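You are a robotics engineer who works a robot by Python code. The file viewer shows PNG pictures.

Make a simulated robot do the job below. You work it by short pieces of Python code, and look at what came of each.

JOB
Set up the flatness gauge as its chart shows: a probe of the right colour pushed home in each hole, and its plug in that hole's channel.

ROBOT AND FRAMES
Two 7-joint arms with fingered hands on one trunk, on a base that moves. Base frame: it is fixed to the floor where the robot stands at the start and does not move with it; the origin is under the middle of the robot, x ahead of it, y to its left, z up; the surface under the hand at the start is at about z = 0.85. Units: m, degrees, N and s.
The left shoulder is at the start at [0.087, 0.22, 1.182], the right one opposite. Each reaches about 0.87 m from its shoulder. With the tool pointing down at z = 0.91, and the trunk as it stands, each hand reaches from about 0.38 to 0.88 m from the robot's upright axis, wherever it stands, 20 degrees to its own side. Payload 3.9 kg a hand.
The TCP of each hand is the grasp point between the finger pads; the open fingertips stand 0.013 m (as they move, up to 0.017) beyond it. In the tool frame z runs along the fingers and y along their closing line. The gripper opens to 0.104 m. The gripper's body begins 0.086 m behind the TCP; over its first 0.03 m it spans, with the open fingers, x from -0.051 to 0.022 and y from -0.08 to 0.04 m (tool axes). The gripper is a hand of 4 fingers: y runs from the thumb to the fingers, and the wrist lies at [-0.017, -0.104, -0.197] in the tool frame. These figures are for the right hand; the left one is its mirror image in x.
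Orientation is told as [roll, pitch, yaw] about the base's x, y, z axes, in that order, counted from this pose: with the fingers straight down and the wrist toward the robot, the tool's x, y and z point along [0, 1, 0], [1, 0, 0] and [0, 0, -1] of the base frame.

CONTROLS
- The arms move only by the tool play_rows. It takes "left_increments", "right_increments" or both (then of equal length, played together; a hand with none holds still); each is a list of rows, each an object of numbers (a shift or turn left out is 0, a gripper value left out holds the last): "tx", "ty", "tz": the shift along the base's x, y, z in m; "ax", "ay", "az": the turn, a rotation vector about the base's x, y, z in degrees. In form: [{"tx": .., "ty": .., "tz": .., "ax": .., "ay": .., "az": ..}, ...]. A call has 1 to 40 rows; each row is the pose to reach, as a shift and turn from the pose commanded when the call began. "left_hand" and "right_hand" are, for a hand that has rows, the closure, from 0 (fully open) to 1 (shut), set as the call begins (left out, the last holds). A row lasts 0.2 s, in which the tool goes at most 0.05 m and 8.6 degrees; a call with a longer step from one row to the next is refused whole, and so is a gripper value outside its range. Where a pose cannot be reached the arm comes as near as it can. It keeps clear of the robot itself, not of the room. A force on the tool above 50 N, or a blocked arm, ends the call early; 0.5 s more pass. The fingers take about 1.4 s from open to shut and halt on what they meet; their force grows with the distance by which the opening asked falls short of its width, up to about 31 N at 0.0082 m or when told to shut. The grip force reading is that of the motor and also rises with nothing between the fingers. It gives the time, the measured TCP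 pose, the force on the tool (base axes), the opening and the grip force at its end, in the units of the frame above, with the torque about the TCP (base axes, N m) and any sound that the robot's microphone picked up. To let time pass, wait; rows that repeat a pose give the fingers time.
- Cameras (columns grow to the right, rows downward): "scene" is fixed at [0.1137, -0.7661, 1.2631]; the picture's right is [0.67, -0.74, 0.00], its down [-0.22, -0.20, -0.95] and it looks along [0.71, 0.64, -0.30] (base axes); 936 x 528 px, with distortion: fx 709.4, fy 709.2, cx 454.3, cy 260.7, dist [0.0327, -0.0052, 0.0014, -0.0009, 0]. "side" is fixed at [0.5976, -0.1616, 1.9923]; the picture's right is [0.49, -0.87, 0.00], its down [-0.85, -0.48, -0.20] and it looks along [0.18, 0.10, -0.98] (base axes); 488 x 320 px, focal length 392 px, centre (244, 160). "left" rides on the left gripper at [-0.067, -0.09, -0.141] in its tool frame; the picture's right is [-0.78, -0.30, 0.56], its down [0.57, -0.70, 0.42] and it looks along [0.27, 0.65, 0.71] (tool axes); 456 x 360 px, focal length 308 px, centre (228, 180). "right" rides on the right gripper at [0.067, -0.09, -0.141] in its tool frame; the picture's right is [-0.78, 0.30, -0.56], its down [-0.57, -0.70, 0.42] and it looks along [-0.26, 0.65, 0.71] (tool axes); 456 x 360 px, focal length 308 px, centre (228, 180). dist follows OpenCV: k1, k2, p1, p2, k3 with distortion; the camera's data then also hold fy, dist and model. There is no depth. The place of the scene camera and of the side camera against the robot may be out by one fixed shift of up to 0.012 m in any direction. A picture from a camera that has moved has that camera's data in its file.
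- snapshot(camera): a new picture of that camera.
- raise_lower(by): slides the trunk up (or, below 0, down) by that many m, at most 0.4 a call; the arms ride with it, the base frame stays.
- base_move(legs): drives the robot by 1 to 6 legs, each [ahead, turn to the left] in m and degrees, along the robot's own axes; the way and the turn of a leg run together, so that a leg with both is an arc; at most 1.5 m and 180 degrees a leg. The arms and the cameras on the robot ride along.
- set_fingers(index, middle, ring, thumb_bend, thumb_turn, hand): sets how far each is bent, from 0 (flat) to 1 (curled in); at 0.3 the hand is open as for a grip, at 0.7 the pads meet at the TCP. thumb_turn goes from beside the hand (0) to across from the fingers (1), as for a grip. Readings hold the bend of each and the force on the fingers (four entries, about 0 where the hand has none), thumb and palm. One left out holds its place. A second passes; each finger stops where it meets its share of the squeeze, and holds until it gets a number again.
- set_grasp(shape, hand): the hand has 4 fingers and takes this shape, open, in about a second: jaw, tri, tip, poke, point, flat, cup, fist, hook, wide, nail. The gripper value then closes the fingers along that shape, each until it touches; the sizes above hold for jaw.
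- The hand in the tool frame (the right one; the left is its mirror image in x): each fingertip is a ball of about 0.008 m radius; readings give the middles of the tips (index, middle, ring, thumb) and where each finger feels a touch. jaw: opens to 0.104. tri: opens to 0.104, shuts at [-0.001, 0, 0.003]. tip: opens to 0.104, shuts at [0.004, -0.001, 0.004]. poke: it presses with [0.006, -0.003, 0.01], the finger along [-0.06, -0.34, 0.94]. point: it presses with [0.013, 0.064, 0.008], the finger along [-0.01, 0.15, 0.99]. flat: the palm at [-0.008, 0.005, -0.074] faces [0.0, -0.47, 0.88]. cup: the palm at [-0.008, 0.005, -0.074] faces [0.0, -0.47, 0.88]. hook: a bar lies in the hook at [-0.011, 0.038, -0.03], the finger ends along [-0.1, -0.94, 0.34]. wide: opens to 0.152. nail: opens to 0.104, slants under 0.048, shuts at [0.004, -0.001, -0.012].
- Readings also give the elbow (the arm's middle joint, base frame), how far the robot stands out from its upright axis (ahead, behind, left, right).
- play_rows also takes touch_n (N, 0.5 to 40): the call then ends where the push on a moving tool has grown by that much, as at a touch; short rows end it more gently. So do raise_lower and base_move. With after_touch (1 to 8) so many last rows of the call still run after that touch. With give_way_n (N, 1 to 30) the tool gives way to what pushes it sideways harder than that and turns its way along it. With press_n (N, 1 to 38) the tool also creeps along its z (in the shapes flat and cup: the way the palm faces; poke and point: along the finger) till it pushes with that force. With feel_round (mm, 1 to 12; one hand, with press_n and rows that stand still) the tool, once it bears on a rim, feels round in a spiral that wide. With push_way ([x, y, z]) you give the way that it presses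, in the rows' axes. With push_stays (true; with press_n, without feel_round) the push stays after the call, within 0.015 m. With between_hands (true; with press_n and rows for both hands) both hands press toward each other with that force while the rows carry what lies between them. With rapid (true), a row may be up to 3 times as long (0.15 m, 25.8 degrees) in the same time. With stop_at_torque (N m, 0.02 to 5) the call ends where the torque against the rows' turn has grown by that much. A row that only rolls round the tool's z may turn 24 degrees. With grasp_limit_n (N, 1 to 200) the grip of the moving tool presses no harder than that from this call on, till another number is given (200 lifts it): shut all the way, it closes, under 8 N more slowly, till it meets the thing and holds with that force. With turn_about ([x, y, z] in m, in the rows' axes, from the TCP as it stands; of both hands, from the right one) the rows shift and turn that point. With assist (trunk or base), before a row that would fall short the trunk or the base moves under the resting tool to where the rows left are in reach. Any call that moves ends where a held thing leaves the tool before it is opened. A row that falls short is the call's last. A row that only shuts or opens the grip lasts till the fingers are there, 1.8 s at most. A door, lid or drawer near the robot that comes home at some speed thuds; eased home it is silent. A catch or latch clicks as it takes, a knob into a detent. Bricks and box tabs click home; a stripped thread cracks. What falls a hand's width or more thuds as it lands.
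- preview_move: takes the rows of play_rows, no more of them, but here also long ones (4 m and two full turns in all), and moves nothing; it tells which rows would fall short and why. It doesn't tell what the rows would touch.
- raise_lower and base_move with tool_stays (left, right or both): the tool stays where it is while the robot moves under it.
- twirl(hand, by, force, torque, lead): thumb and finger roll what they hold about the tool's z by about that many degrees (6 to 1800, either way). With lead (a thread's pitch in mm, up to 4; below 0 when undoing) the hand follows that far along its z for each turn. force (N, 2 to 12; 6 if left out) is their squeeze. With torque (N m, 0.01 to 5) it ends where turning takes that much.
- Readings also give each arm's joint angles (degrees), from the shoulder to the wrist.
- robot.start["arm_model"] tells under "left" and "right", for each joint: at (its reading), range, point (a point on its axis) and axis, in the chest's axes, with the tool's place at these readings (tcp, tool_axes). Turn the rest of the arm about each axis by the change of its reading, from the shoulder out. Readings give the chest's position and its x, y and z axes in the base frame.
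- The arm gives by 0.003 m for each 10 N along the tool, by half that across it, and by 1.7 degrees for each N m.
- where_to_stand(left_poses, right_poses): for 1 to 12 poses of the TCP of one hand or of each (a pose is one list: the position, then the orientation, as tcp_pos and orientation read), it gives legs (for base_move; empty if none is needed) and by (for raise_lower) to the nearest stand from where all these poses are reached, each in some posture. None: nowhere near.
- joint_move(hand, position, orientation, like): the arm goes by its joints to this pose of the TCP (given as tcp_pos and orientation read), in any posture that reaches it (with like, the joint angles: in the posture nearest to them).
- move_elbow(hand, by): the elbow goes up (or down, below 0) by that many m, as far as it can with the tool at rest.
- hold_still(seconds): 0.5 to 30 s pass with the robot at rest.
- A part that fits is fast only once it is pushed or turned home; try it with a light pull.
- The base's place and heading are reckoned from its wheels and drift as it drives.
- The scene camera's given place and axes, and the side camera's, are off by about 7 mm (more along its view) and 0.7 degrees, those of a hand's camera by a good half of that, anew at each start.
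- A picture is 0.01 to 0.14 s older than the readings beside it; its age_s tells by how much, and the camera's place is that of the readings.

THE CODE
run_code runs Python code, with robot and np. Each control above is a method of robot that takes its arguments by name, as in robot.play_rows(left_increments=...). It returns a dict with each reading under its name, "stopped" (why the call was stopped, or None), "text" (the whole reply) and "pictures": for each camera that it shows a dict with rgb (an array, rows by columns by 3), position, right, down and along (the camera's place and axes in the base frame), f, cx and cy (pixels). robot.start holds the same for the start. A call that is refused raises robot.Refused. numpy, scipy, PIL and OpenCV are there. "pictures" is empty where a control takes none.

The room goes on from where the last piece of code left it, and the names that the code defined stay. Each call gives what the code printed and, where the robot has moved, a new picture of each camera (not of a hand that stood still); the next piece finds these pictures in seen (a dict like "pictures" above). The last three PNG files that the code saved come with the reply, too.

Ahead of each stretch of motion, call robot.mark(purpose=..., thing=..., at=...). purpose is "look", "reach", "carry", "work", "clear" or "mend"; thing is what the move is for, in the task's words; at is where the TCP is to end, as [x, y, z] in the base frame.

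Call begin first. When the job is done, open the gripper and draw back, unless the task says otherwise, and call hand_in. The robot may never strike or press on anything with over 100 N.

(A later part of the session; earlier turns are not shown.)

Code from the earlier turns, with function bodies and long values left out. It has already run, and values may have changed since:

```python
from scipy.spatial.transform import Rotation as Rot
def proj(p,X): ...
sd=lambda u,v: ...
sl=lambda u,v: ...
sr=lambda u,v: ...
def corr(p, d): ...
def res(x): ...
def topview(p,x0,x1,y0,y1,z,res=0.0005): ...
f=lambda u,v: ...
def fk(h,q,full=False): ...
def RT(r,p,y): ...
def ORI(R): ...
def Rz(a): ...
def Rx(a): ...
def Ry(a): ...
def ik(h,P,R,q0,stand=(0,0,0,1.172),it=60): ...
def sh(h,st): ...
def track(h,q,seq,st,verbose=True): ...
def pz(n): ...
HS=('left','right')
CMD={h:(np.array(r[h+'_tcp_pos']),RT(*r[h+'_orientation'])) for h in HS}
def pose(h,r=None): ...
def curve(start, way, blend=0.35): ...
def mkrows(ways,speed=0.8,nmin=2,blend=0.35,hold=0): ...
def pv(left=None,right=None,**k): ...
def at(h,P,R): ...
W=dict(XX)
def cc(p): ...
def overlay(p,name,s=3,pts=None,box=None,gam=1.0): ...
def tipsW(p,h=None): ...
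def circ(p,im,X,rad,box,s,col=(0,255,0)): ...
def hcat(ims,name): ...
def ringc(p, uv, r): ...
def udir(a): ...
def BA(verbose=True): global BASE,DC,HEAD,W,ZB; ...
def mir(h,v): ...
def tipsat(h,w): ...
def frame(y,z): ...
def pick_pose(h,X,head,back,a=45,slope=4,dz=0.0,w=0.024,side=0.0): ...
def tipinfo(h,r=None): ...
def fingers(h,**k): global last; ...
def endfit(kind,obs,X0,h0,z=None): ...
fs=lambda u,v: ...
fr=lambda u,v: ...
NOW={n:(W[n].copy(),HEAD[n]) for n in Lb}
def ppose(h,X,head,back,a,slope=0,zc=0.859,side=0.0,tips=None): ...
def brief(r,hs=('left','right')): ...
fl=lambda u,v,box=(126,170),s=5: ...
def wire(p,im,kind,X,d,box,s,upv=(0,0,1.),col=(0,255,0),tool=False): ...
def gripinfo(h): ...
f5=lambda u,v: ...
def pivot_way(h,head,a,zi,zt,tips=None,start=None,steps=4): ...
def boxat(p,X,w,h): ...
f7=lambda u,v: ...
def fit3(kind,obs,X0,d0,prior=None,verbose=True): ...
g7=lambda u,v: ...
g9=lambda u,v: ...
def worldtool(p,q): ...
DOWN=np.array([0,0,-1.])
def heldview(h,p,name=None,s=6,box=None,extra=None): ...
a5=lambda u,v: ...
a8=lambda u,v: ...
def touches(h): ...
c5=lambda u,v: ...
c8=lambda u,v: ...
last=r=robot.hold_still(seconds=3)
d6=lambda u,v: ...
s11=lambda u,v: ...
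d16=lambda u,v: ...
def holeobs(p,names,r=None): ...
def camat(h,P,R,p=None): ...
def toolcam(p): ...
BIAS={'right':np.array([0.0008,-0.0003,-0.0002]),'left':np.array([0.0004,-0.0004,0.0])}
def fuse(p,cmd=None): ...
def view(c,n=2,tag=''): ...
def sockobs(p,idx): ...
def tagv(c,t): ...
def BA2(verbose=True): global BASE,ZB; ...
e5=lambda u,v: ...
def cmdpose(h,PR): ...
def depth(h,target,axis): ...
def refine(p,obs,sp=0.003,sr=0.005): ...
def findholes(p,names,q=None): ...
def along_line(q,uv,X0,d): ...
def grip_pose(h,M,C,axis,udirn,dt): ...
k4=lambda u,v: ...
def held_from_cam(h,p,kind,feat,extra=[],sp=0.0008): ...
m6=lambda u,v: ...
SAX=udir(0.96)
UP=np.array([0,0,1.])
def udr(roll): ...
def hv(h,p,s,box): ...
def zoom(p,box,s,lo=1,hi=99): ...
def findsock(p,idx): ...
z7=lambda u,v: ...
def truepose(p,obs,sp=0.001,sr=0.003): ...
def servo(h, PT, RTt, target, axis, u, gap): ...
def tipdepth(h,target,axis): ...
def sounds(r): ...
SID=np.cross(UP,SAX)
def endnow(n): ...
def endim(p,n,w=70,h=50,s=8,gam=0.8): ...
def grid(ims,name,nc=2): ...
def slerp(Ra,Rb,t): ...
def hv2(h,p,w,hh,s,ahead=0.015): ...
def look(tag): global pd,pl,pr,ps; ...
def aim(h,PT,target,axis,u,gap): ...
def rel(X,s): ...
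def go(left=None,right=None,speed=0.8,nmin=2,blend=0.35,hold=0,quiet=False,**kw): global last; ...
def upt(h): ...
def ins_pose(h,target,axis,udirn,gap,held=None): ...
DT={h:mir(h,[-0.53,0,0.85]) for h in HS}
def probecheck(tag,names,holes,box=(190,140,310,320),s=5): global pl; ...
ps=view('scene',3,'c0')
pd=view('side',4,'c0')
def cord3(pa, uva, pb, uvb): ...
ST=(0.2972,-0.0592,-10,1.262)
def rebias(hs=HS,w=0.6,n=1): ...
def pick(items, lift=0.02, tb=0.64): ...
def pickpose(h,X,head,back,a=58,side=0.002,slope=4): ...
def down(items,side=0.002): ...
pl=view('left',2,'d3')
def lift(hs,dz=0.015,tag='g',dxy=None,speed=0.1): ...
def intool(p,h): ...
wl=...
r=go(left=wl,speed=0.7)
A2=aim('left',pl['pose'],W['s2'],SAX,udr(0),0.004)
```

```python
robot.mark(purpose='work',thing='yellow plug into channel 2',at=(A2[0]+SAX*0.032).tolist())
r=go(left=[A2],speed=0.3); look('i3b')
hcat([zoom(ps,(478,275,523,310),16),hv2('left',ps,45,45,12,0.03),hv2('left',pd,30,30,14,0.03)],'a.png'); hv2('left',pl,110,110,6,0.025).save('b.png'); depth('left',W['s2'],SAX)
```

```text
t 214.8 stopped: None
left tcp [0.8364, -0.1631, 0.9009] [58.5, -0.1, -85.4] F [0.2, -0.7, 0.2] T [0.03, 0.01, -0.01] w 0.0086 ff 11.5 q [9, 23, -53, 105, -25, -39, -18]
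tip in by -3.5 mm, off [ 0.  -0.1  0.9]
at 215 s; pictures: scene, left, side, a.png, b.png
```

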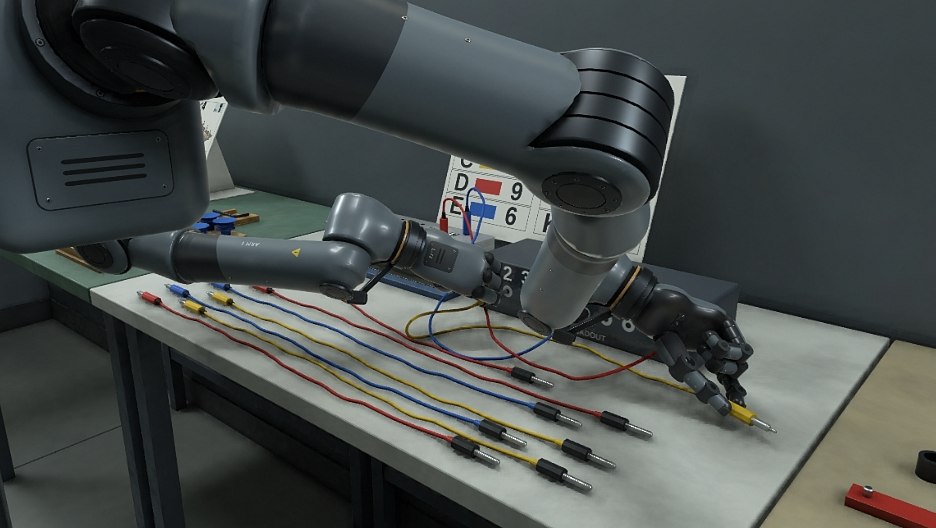

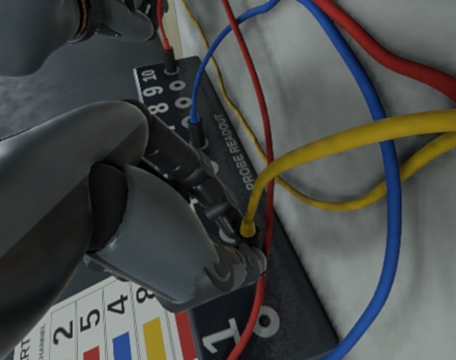

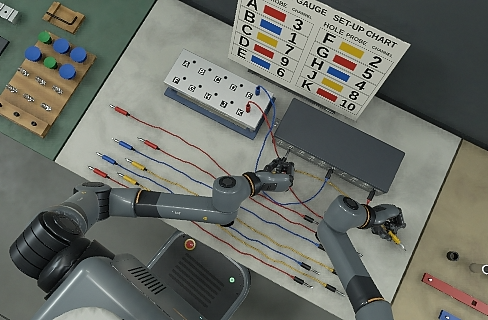

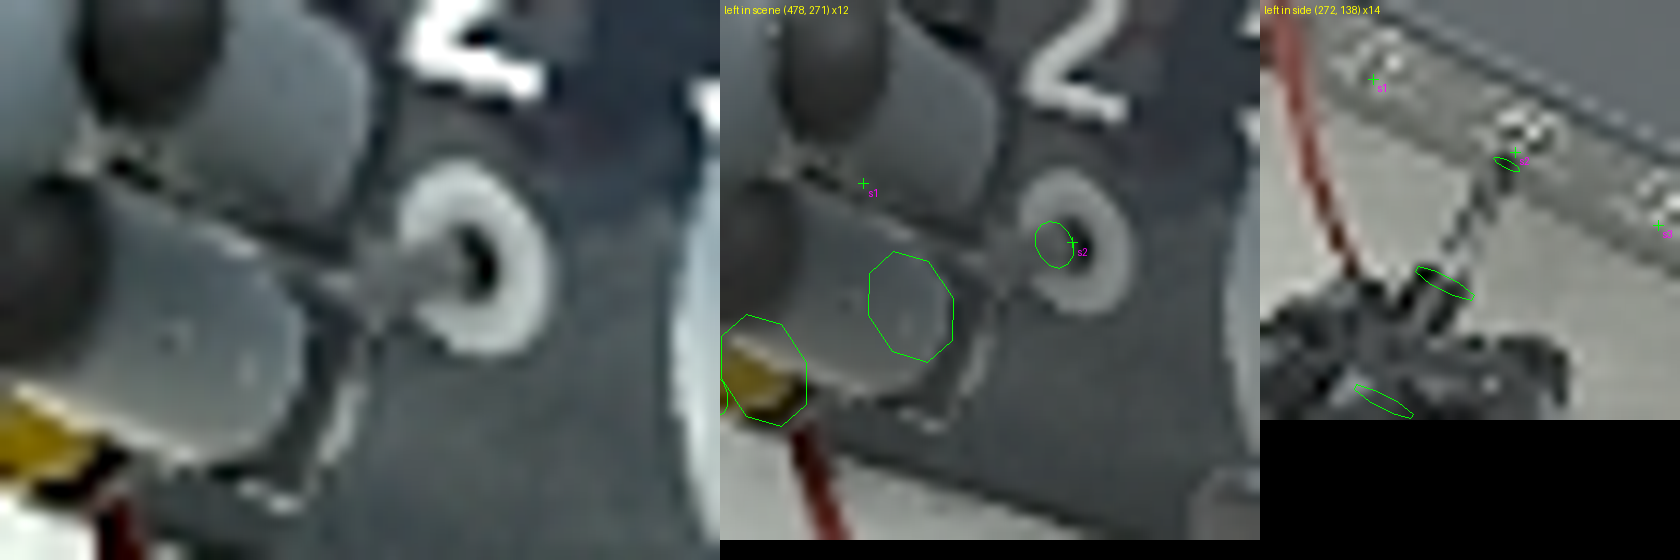

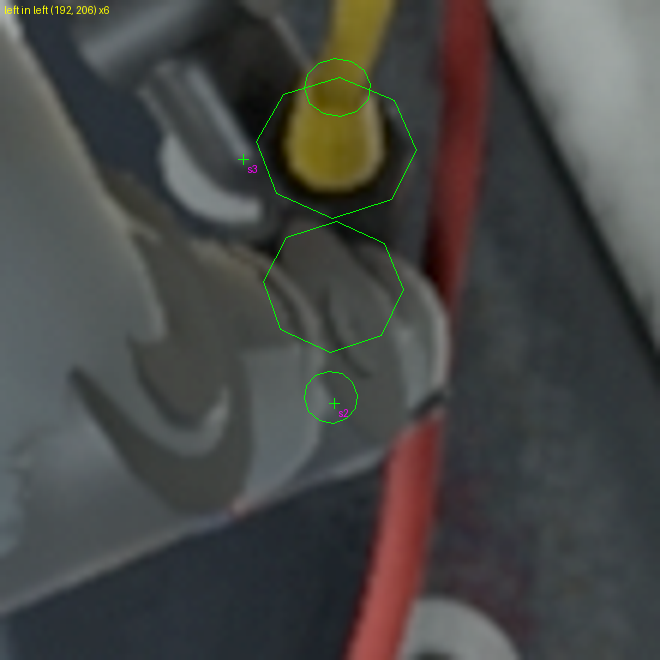

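```python
P0,R0=CMD['left']
r=go(left=[(P0+SAX*0.022-UP*0.0005,R0)],speed=0.1,touch_n=7,hold=2); depth('left',W['s2'],SAX); print(r.get('left_mean force'),r['left_finger forces']); gripinfo('left')
look('i3c'); hcat([hv2('left',pl,110,110,6,0.02),hv2('left',ps,45,45,12,0.01),hv2('left',pd,30,30,14,0.02)],'a.png')
```

```text
t 216.5 stopped: None
left tcp [0.8546, -0.1627, 0.8998] [58.3, 0.1, -85.5] F [-4.6, -0.9, -0.1] T [0.0, 0.05, 0.03] w 0.0081 ff 12.0 q [12, 23, -52, 103, -22, -38, -18]
tip in by 14.7 mm, off [ 0.  -0.  -0.3]
[-3.3, -0.36, -0.17] [12.7, 0.1, 0.1, 0.0, 12.1, 0.0]
left pinch centre [-0.0067 -0.0073  0.0019] line [-0.0408  0.9948 -0.0938] contacts [([-1.0, -4.9, 1.5], 18), ([-2.5, 6.5, -0.3], 19)]
at 217 s; pictures: scene, left, side, a.png
```

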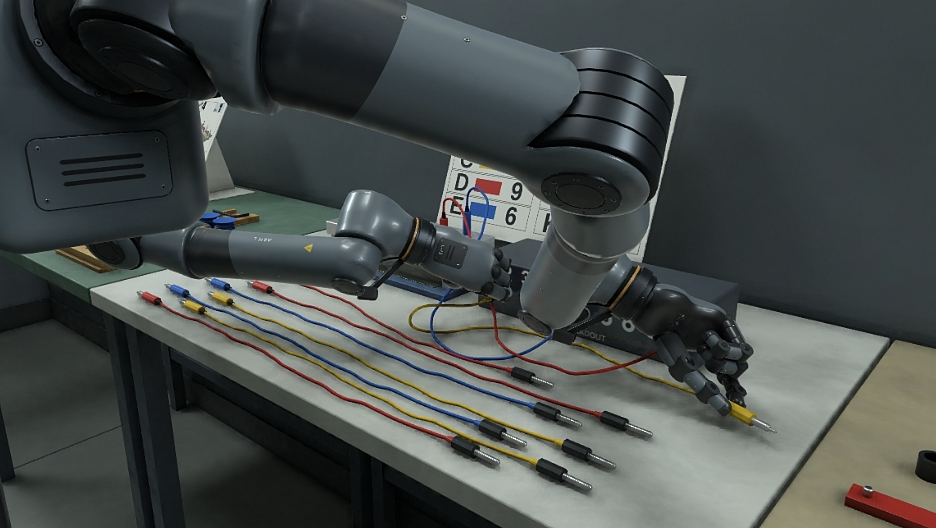

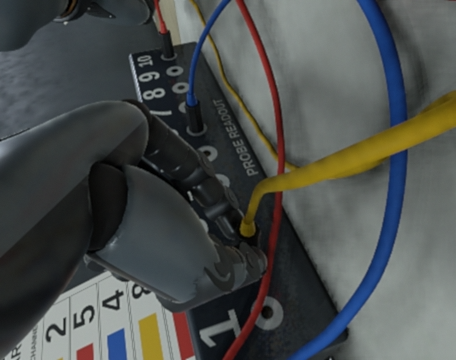

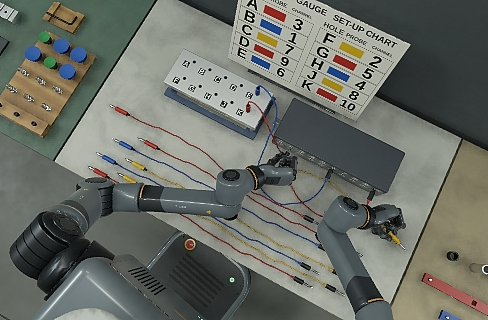

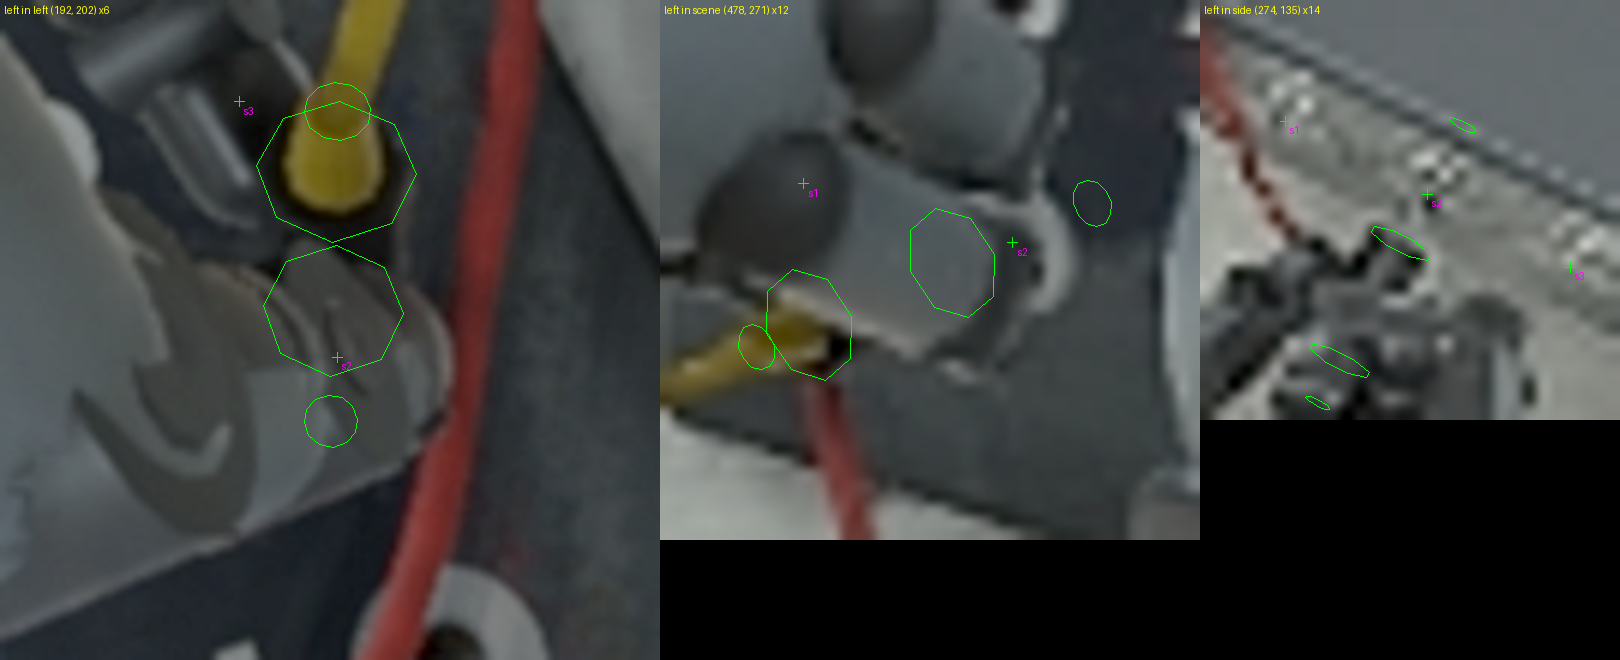

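```python
P0,R0=CMD['left']
r=go(left=[(P0+SAX*0.021,R0)],speed=0.08,touch_n=7,hold=2); depth('left',W['s2'],SAX); print(r.get('left_mean force'),r['left_finger forces'],'cmd',1000*(CMD['left'][0]-P0)); gripinfo('left')
look('i3d'); hcat([hv2('left',pl,110,110,6,0.02),hv2('left',ps,45,45,12,0.01),hv2('left',pd,30,30,14,0.02)],'a.png')
```

```text
t 217.9 stopped: stopped in row 4 (left hand): the force on the tool changed by as much as was asked; the commanded pose now lies on the row's line, as far along as the tool got
left tcp [0.8587, -0.1629, 0.9001] [58.2, 0.1, -85.6] F [-1.2, -1.8, 0.8] T [-0.03, 0.03, 0.02] w 0.0081 ff 12.5 q [12, 23, -52, 102, -21, -38, -18]
tip in by 18.8 mm, off [ 0.  -0.3 -0.1]
None [13.3, 0.0, 0.1, 0.0, 11.4, 0.0] cmd [0.4736 0.0079 0.    ]
left pinch centre [-0.0074 -0.0065  0.0015] line [ 0.0176  0.9979 -0.0615] contacts [([-1.7, -4.6, 1.0], 21), ([-1.0, 4.8, 0.8], 18)]
at 218 s; pictures: scene, left, side, a.png
```

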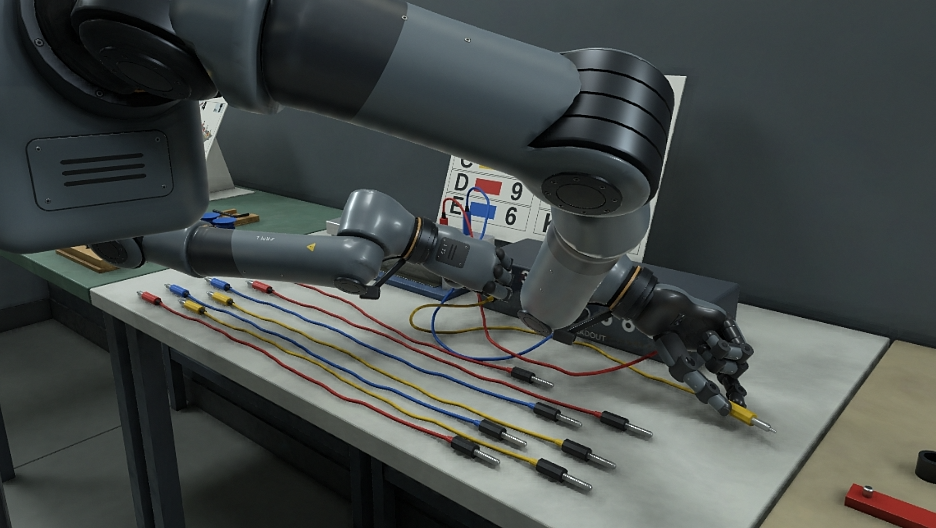

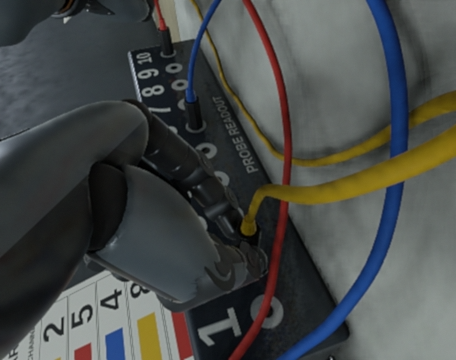

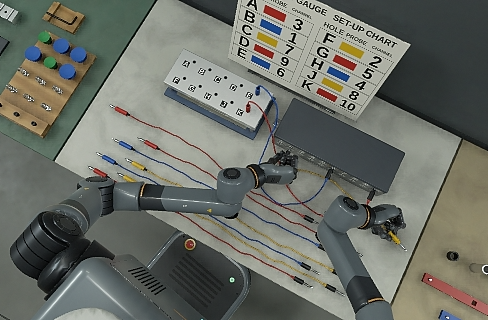

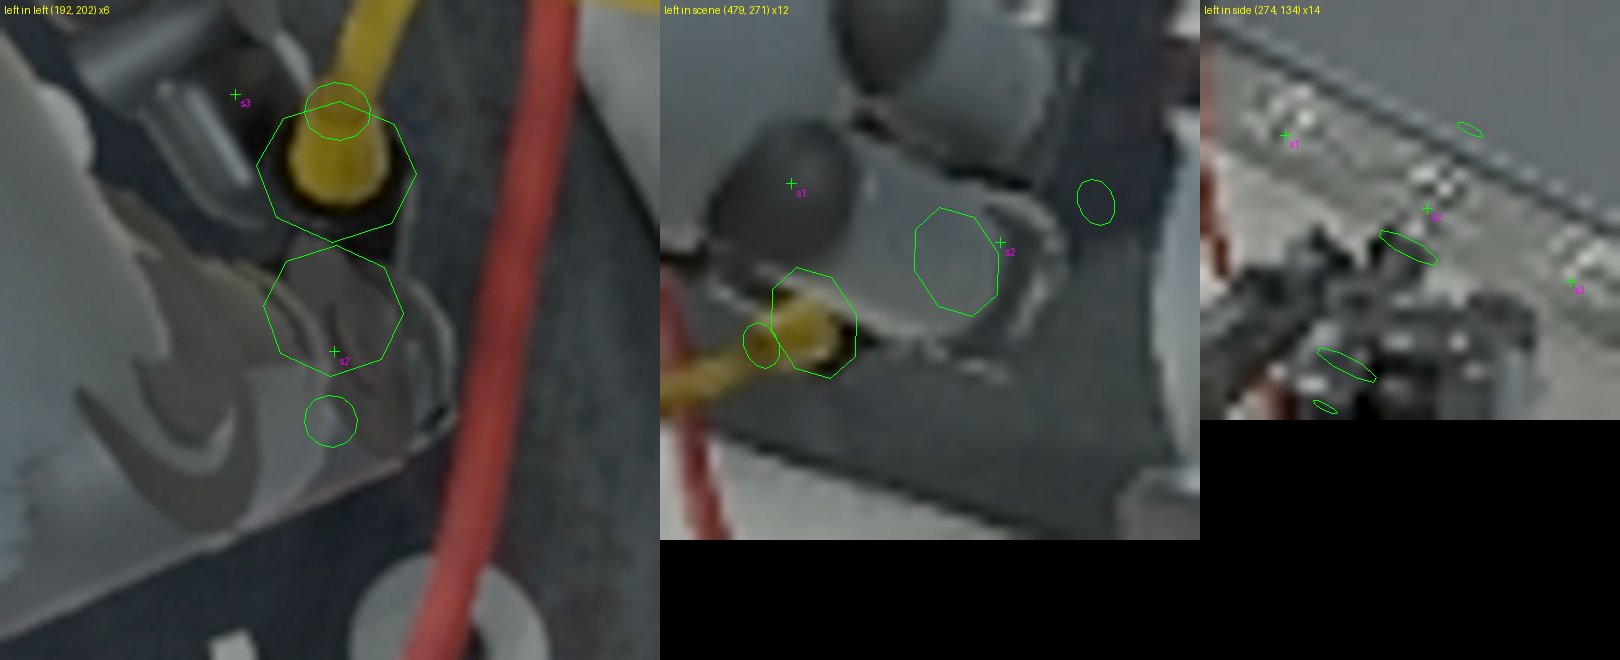

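```python
MB={h:mir(h,[0.0068,-0.0055,0.002]) for h in HS}
def bootgrip(h,target,axis,u,rear,tag,opn=(0.675,0.59)):
    # rear: distance of the body's back face from the hole's mouth
    r=fingers(h,index=opn[0],thumb_bend=opn[1],thumb_turn=0.95); rebias((h,),0.7)
    Pb,Rb=grip_pose(h,MB[h],target-axis*(rear+0.008),axis,u,DT[h])
    go(**{h:[(Pb,Rb)]},speed=0.4,quiet=True); rebias((h,),0.3)
    r=fingers(h,index=0.73,thumb_bend=0.69); gripinfo(h)
    p=view(h,2,tag); P,R=p['pose']; uu=np.array(u,float); sd=np.cross(uu,axis)
    for i in (0,3):
        e=P+R@np.array(r[h+'_fingertips'][i])-target; print(i,'along,side,up',np.round(1000*np.array([e@axis,e@sd,e@uu]),1))
    return p
robot.mark(purpose='work',thing='yellow plug home in channel 2',at=(CMD['left'][0]-SAX*0.01).tolist())
pl=bootgrip('left',W['s2'],SAX,udr(0),0.038,'b3'); overlay(pl,'a.png',6,pts={k:W[k] for k in ('s1','s2','s3')},box=(190,190,310,320),gam=0.6)
```

```text
left w 0.0212 ff 0.1 bend [0.67, 1.0, 1.0, 0.58, 0.96] F [0.5, -0.3, -0.6] stopped None
left index [ 0.8604 -0.1724  0.8907] thumb [ 0.8572 -0.1374  0.8915] tool [-0.0076  0.0113  0.0038] [-0.0073 -0.0239  0.003 ] forces [0.1, 0.0, 0.0, 0.0, 0.0, 0.0] {}
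left err-bias [ 1.6  1.4 -0.9]
left err-bias [ 0.2 -0.3  0.2]
left w 0.0015 ff 11.8 bend [0.72, 1.0, 1.0, 0.7, 0.98] F [-1.3, 3.5, 0.8] stopped None
left index [ 0.8339 -0.1649  0.8913] thumb [ 0.8375 -0.1489  0.8909] tool [-0.0079  0.0037  0.0003] [-0.0062 -0.0122  0.0039] forces [9.7, 0.0, 0.0, 0.1, 13.9, 0.0] {'left_touch': [[-0.009, -0.0002, 0.002], None, None, [-0.0072, -0.0075, 0.0057]]}
left pinch centre [-0.0071 -0.0043  0.0021] line [-0.1037  0.9701 -0.2196] contacts [([-1.1, -3.9, 1.7], 23), ([-1.0, 4.7, 1.8], 34)]
0 along,side,up [-47.9  -8.3   0.7]
3 along,side,up [-43.9   7.6   0.2]
at 221 s; pictures: scene, left, side, a.png
```

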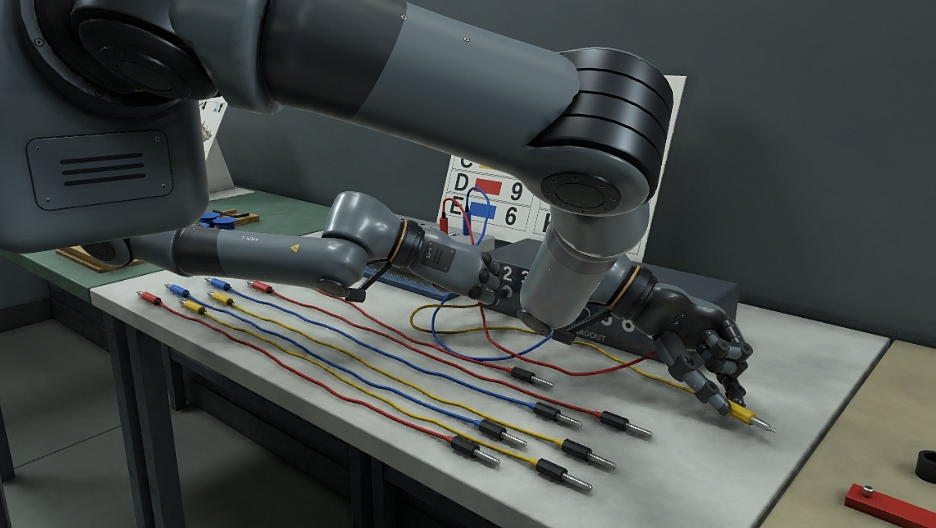

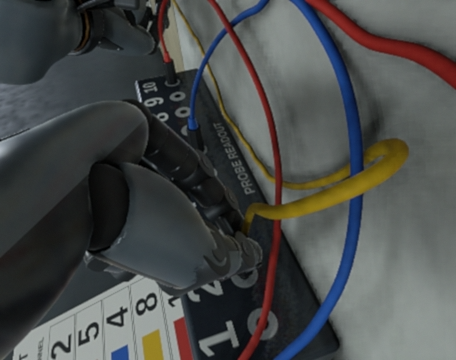

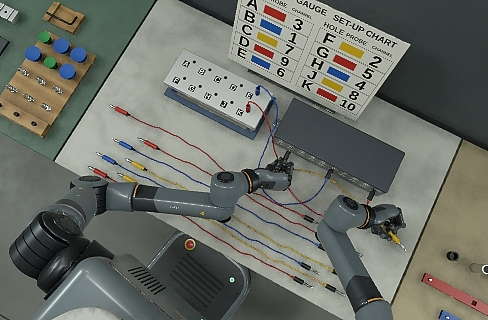

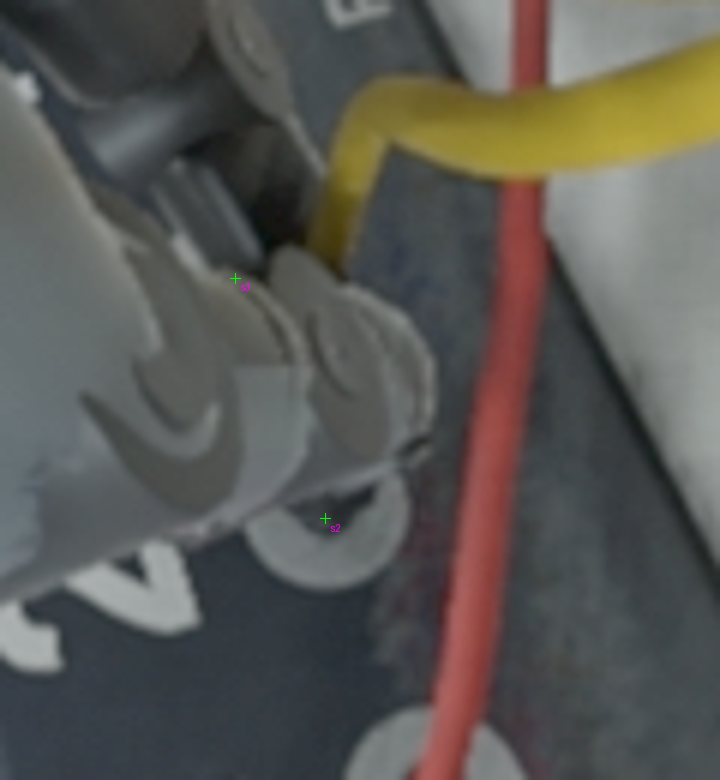

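```python
def push(h,axis,dist,tn=19,side=None,speed=0.08):
    P0,R0=CMD[h]; Ph=pose(h)[0]
    if side is None:
        F=np.array(last[h+'_wrist_force']); side=(F-axis*(F@axis))*0.0008
    r=go(**{h:[(P0+axis*0.003+side,R0),(P0+axis*dist+side,R0)]},speed=speed,touch_n=tn,hold=1,blend=0.05)
    print(r[h+'_finger forces'],'cmd',np.round(1000*(CMD[h][0]-P0),1),'moved',np.round(1000*(pose(h)[0]-Ph),1)); gripinfo(h); return r
def tug(h,axis,want=6.0,k=0.001):
    P0,R0=CMD[h]; Ph=pose(h)[0]; F=np.array(last[h+'_wrist_force']); fa=F@axis
    side=(F-axis*fa)*0.0006
    r=go(**{h:[(P0-axis*k*(want-fa)+side,R0)]},speed=0.1,hold=2)
    print('mean',r.get(h+'_mean force'),r[h+'_finger forces'],'cmd',np.round(1000*(CMD[h][0]-P0),1),'moved',np.round(1000*(pose(h)[0]-Ph),1)); gripinfo(h); return r
r=push('left',SAX,0.025,side=SID*0.003)
```

```text
t 223.1 stopped: stopped in row 8 (left hand): the force on the tool changed by as much as was asked; the commanded pose now lies on the row's line, as far along as the tool got
left tcp [0.8489, -0.1591, 0.8985] [57.7, -0.2, -88.9] F [-6.9, 5.0, 1.0] T [0.03, 0.03, 0.04] w 0.0032 ff 6.7 q [12, 26, -53, 104, -18, -36, -20]
  | heard: snap
[3.6, 0.0, 0.1, 0.1, 10.4, 0.0] cmd [11.2  3.2  0. ] moved [11.2  2.   0.3]
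left pinch centre [-0.0066 -0.0033  0.0022] line [-0.1062  0.9823 -0.154 ] contacts [([-1.3, -5.1, 1.1], 20), ([-0.5, 5.0, 1.5], 25)]
at 223 s; pictures: scene, left, side
```

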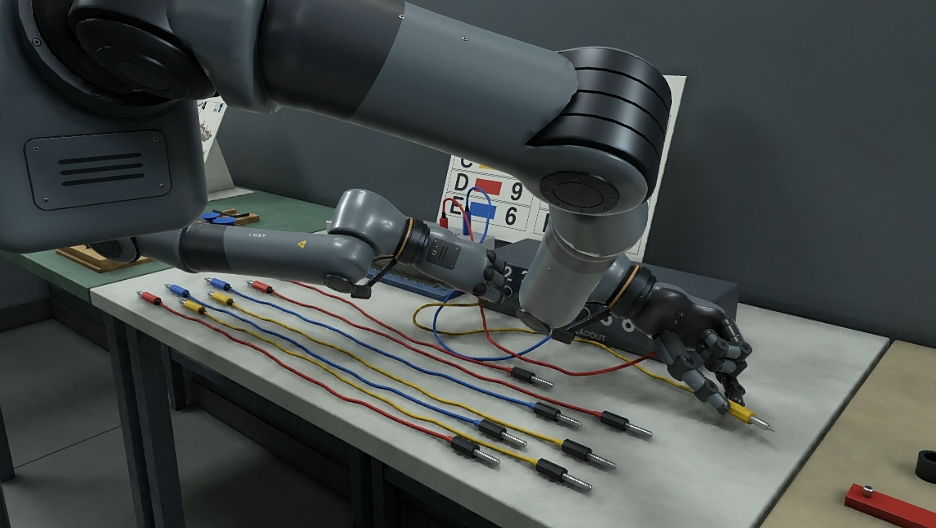

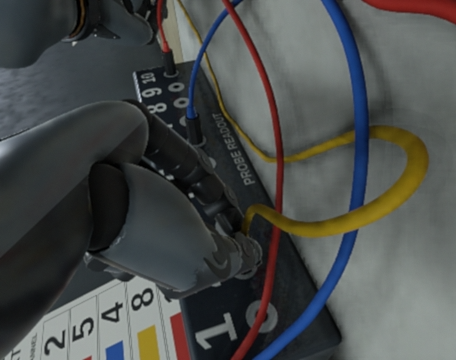

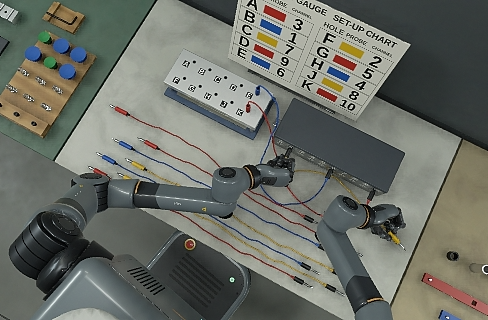

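```python
robot.mark(purpose='work',thing='light pull on the yellow plug in channel 2',at=(CMD['left'][0]-SAX*0.01).tolist())
r=tug('left',SAX,want=4)
robot.mark(purpose='clear',thing='yellow plug in channel 2',at=CMD['left'][0].tolist())
fingers('left',index=0.675,thumb_bend=0.585,thumb_turn=0.95); rebias(('left',),0.6); gripinfo('right')
look('i3e'); box=(190,190,310,320); im=overlay(pl,None,6,pts={k:W[k] for k in ('s1','s2','s3')},box=box,gam=0.6); wire(pl,im,'plug',W['s2']-SAX*0.014,SAX,box,6); im.save('a.png')
overlay(ps,'b.png',5,pts={},box=(380,230,700,420),gam=0.8)
```

```text
t 224.8 stopped: None
left tcp [0.8423, -0.1593, 0.8986] [57.9, -0.1, -89.0] F [2.2, 1.3, 2.2] T [0.03, 0.0, -0.01] w 0.0024 ff 2.2 q [11, 26, -53, 106, -19, -36, -20]
mean [4.41, -0.55, 2.31] [1.1, 0.0, 0.0, 0.0, 2.7, 0.1] cmd [-10.9   2.9   0.6] moved [-6.6 -0.2  0.1]
left pinch centre [-0.0073 -0.0024  0.0027] line [ 0.0429  0.9979 -0.0483] contacts [([-0.4, -6.7, 3.8], 27), ([1.3, 7.7, 1.8], 17)]
left w 0.0223 ff 0.1 bend [0.67, 1.0, 1.0, 0.59, 0.96] F [0.0, -0.1, 0.2] stopped None
left index [ 0.8403 -0.1722  0.8893] thumb [ 0.84   -0.1346  0.8903] tool [-0.0081  0.0117  0.0034] [-0.007  -0.0259  0.0029] forces [0.0, 0.0, 0.0, 0.0, 0.0, 0.0] {}
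left err-bias [ 3.6 -3.8  0.4]
right pinch centre [ 0.0079 -0.0023  0.0011] line [ 0.0083  0.9998 -0.0166] contacts [([1.3, -4.9, 2.1], 26), ([1.4, 6.6, 2.5], 24)]
at 226 s; pictures: scene, left, side, a.png, b.png
```

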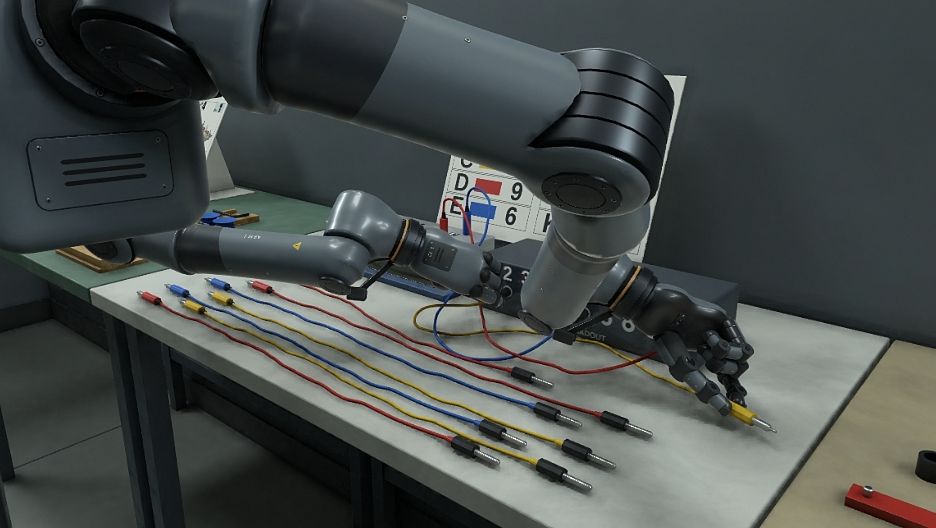

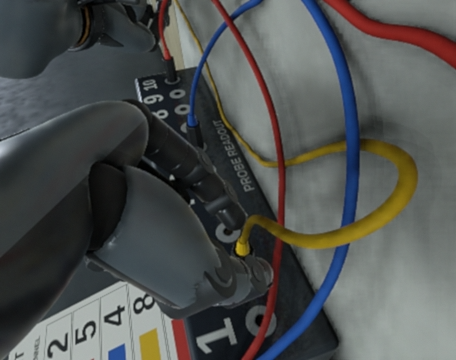

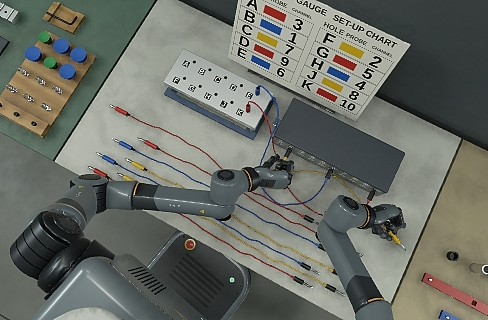

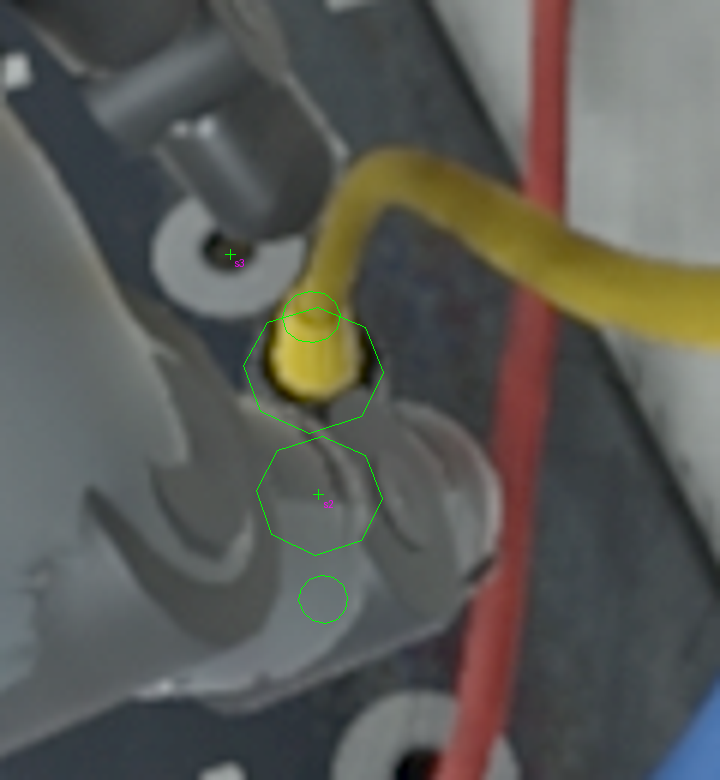

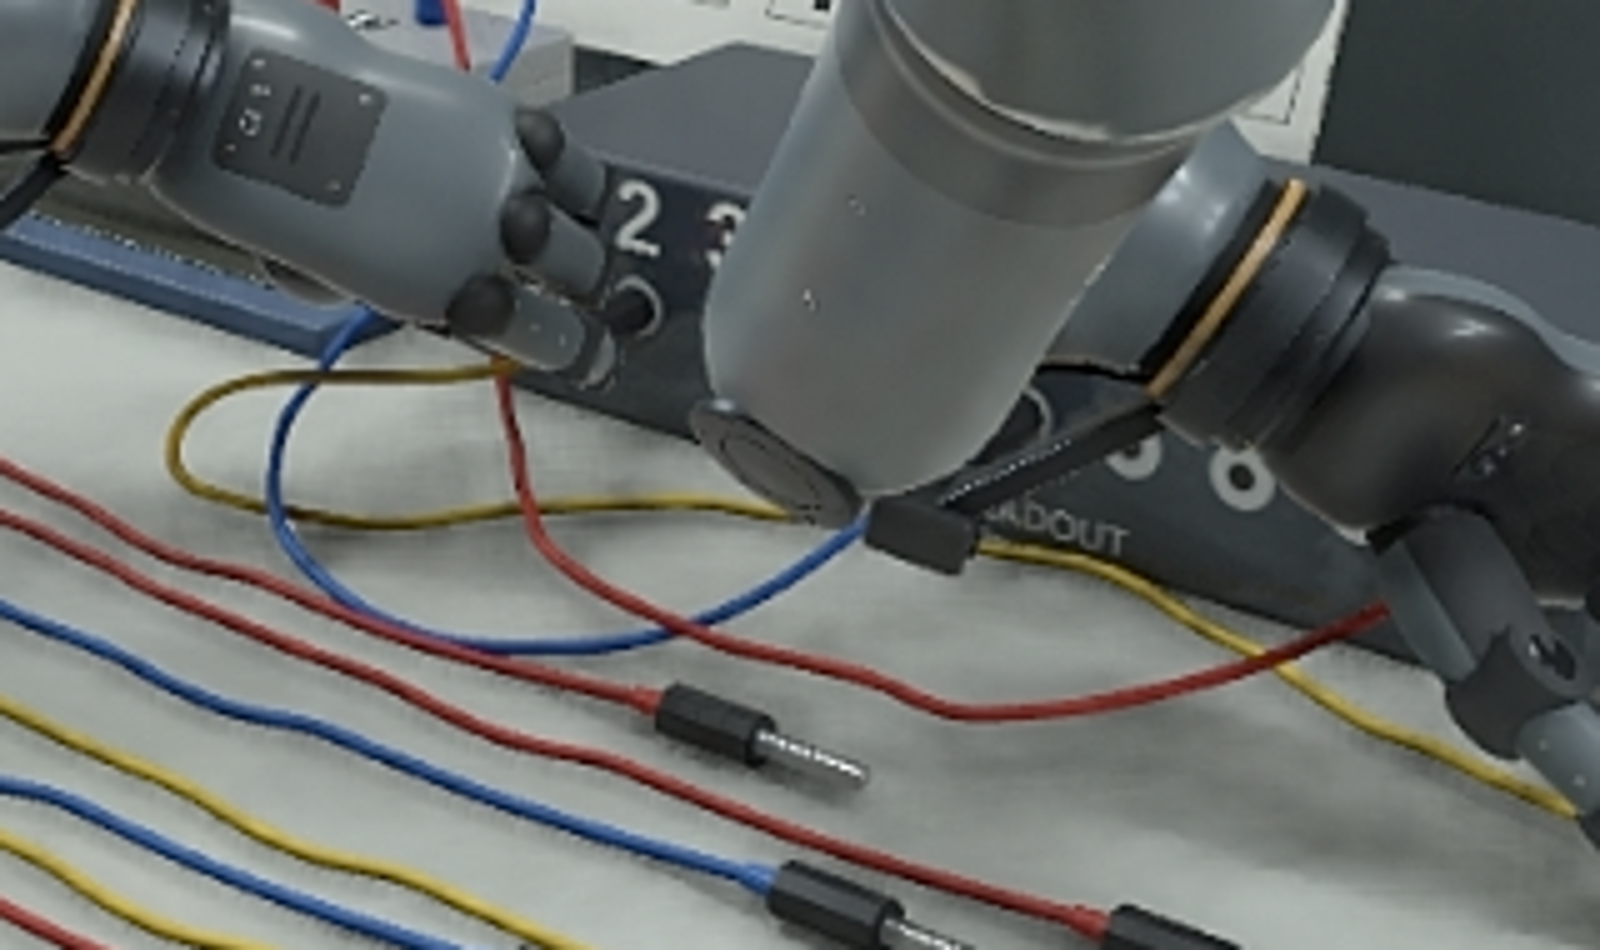

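```python
BIAS['left']=pose('left')[0]-CMD['left'][0]
PL,RL=pickpose('left',*NOW['4L'],0.010); Pl,Rl=CMD['left']
wl=[(Pl-SAX*0.03+UP*0.04,Rl),(np.array([0.77,-0.08,1.0]),slerp(Rl,RL,0.15)),(np.array([0.745,0.22,1.0]),slerp(Rl,RL,0.75)),(PL+np.array([-0.01,0.09,0.09]),RL)]
pv(left=wl,speed=0.8)
Pr,Rr=CMD['right']; PF,RF=cmdpose('right',ins_pose('right',W['F'],DOWN,udir(270),0.012)); print(PF,ORI(RF),ORI(Rr))
def tilt(R,ax,deg): return Rot.from_rotvec(np.array(ax,float)*np.radians(deg)).as_matrix()@R
for wr in ([(np.array([0.72,-0.58,0.93]),Rr),(np.array([0.62,-0.55,0.97]),slerp(Rr,RF,0.1)),(np.array([0.62,-0.35,1.02]),slerp(Rr,RF,0.25)),(np.array([0.66,-0.12,1.04]),slerp(Rr,RF,0.5)),(np.array([0.76,0.1,1.05]),slerp(Rr,RF,0.8)),(PF+np.array([-0.06,0,0.035]),RF),(PF,RF)],):
    q=track('right',last['right_joint angles'],[(str(i),*w) for i,w in enumerate(wr)],ST)
    pv(right=wr[:4],speed=0.7)
```

```text
rows 19
every row is in reach
left fingertips at the last pose, as now bent (base frame): [[0.758, 0.438, 0.944], [0.752, 0.396, 0.995], [0.751, 0.402, 1.014], [0.721, 0.433, 0.952]]
[0.9052 0.1975 0.9956] [31.8847 -1.3042  0.0014] [-58.5208   8.2793 -16.4291]
     0 [ 51  77 -91 114  14 -89  56] err 0.000 jump   2 elbow [ 0.43 -0.57  1.24]
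     1 [ 40  99 -84 140  13 -85  62] err 0.000 jump   2 elbow [ 0.34 -0.58  1.3 ]
     2 [  29   66  -59  143   19 -114   61] err 0.088 jump   6 elbow [ 0.41 -0.55  1.16]
     3 [ 95  44 -92 143  62 -94 112] err 0.092 jump   8 elbow [ 0.6  -0.43  1.33]
     4 [ 95  18 -89 109  51 -72 118] err 0.000 jump   3 elbow [ 0.64 -0.31  1.3 ]
     5 [ 80   2 -83  80  33 -54 113] err 0.000 jump   2 elbow [ 0.63 -0.25  1.21]
     6 [ 78  -5 -83  60  37 -43 103] err 0.000 jump   1 elbow [ 0.62 -0.22  1.19]
rows 20
right hand would fall short: row 16, 17, 18, 19, 20 (row 16: the arm would meet the robot's body; short by 0.036 m and 4.0 degrees; another posture of the arm reaches the last pose; with assist the robot looks for a place from which the rows are in reach)
right fingertips at the last pose, as now bent (base frame): [[0.676, -0.114, 1.036], [0.666, -0.119, 1.099], [0.662, -0.136, 1.108], [0.652, -0.112, 1.039]]
at 226 s; pictures: scene, side
```

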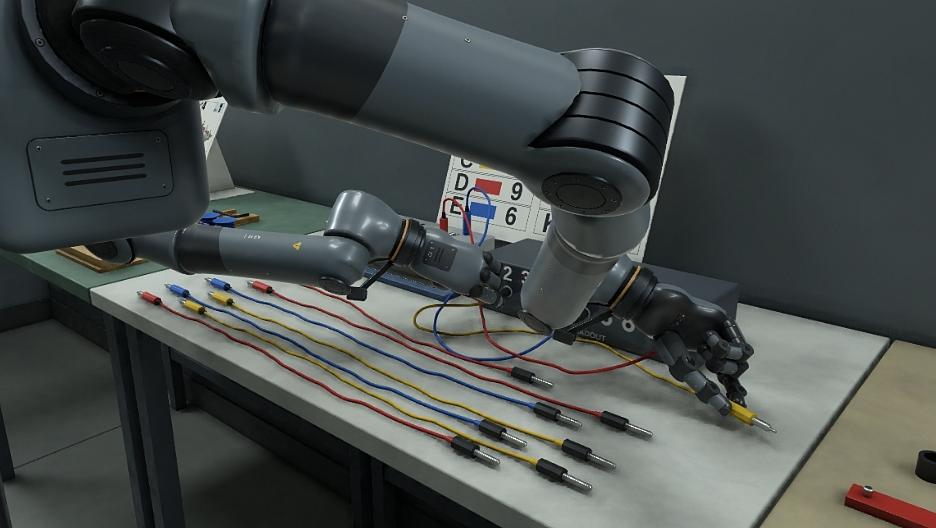

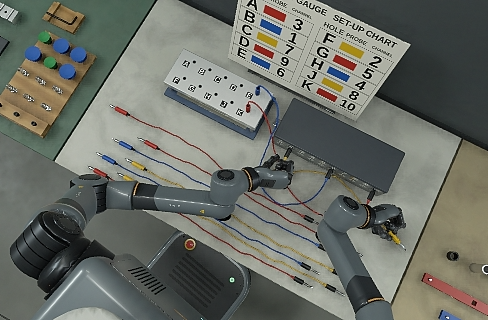

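```python
wr=[(np.array([0.77,-0.555,0.905]),Rr),(np.array([0.70,-0.575,0.925]),Rr),(np.array([0.645,-0.555,0.945]),slerp(Rr,RF,0.08))]
robot.mark(purpose='clear',thing='yellow plug in channel 2',at=wl[0][0].tolist())
go(left=wl[:1],speed=0.5,quiet=True)
robot.mark(purpose='carry',thing='yellow probe to hole F, drawing its cord from under the loops',at=wr[-1][0].tolist())
r=go(left=wl[1:],right=wr,speed=0.8); gripinfo('right'); print(r['right_finger forces'])
look('m3'); overlay(pd,'a.png',5,pts={},box=(200,70,420,290),gam=0.8); overlay(ps,'b.png',3,pts={},box=(380,170,800,470),gam=0.8)
```

```text
t 231.2 stopped: None
left tcp [0.7454, 0.4362, 0.9548] [58.1, 9.2, 6.0] F [0.1, -0.2, 0.0] T [0.05, -0.04, 0.0] w 0.0222 ff 0.0 q [-24, 33, 5, 120, -24, -79, 0]
right tcp [0.6502, -0.5566, 0.9461] [-51.4, 8.8, -14.6] F [0.2, -0.1, -0.2] T [0.03, 0.0, -0.01] w 0.0089 ff 9.1 q [51, 91, -94, 132, 14, -86, 63]
right pinch centre [ 0.0079 -0.0023  0.0011] line [ 0.0083  0.9998 -0.0166] contacts [([0.1, -4.1, 1.8], 23), ([1.3, 6.6, 2.5], 24)]
[9.4, 0.0, 0.0, 0.0, 9.2, 0.0]
at 231 s; pictures: scene, right, left, side, a.png, b.png
```

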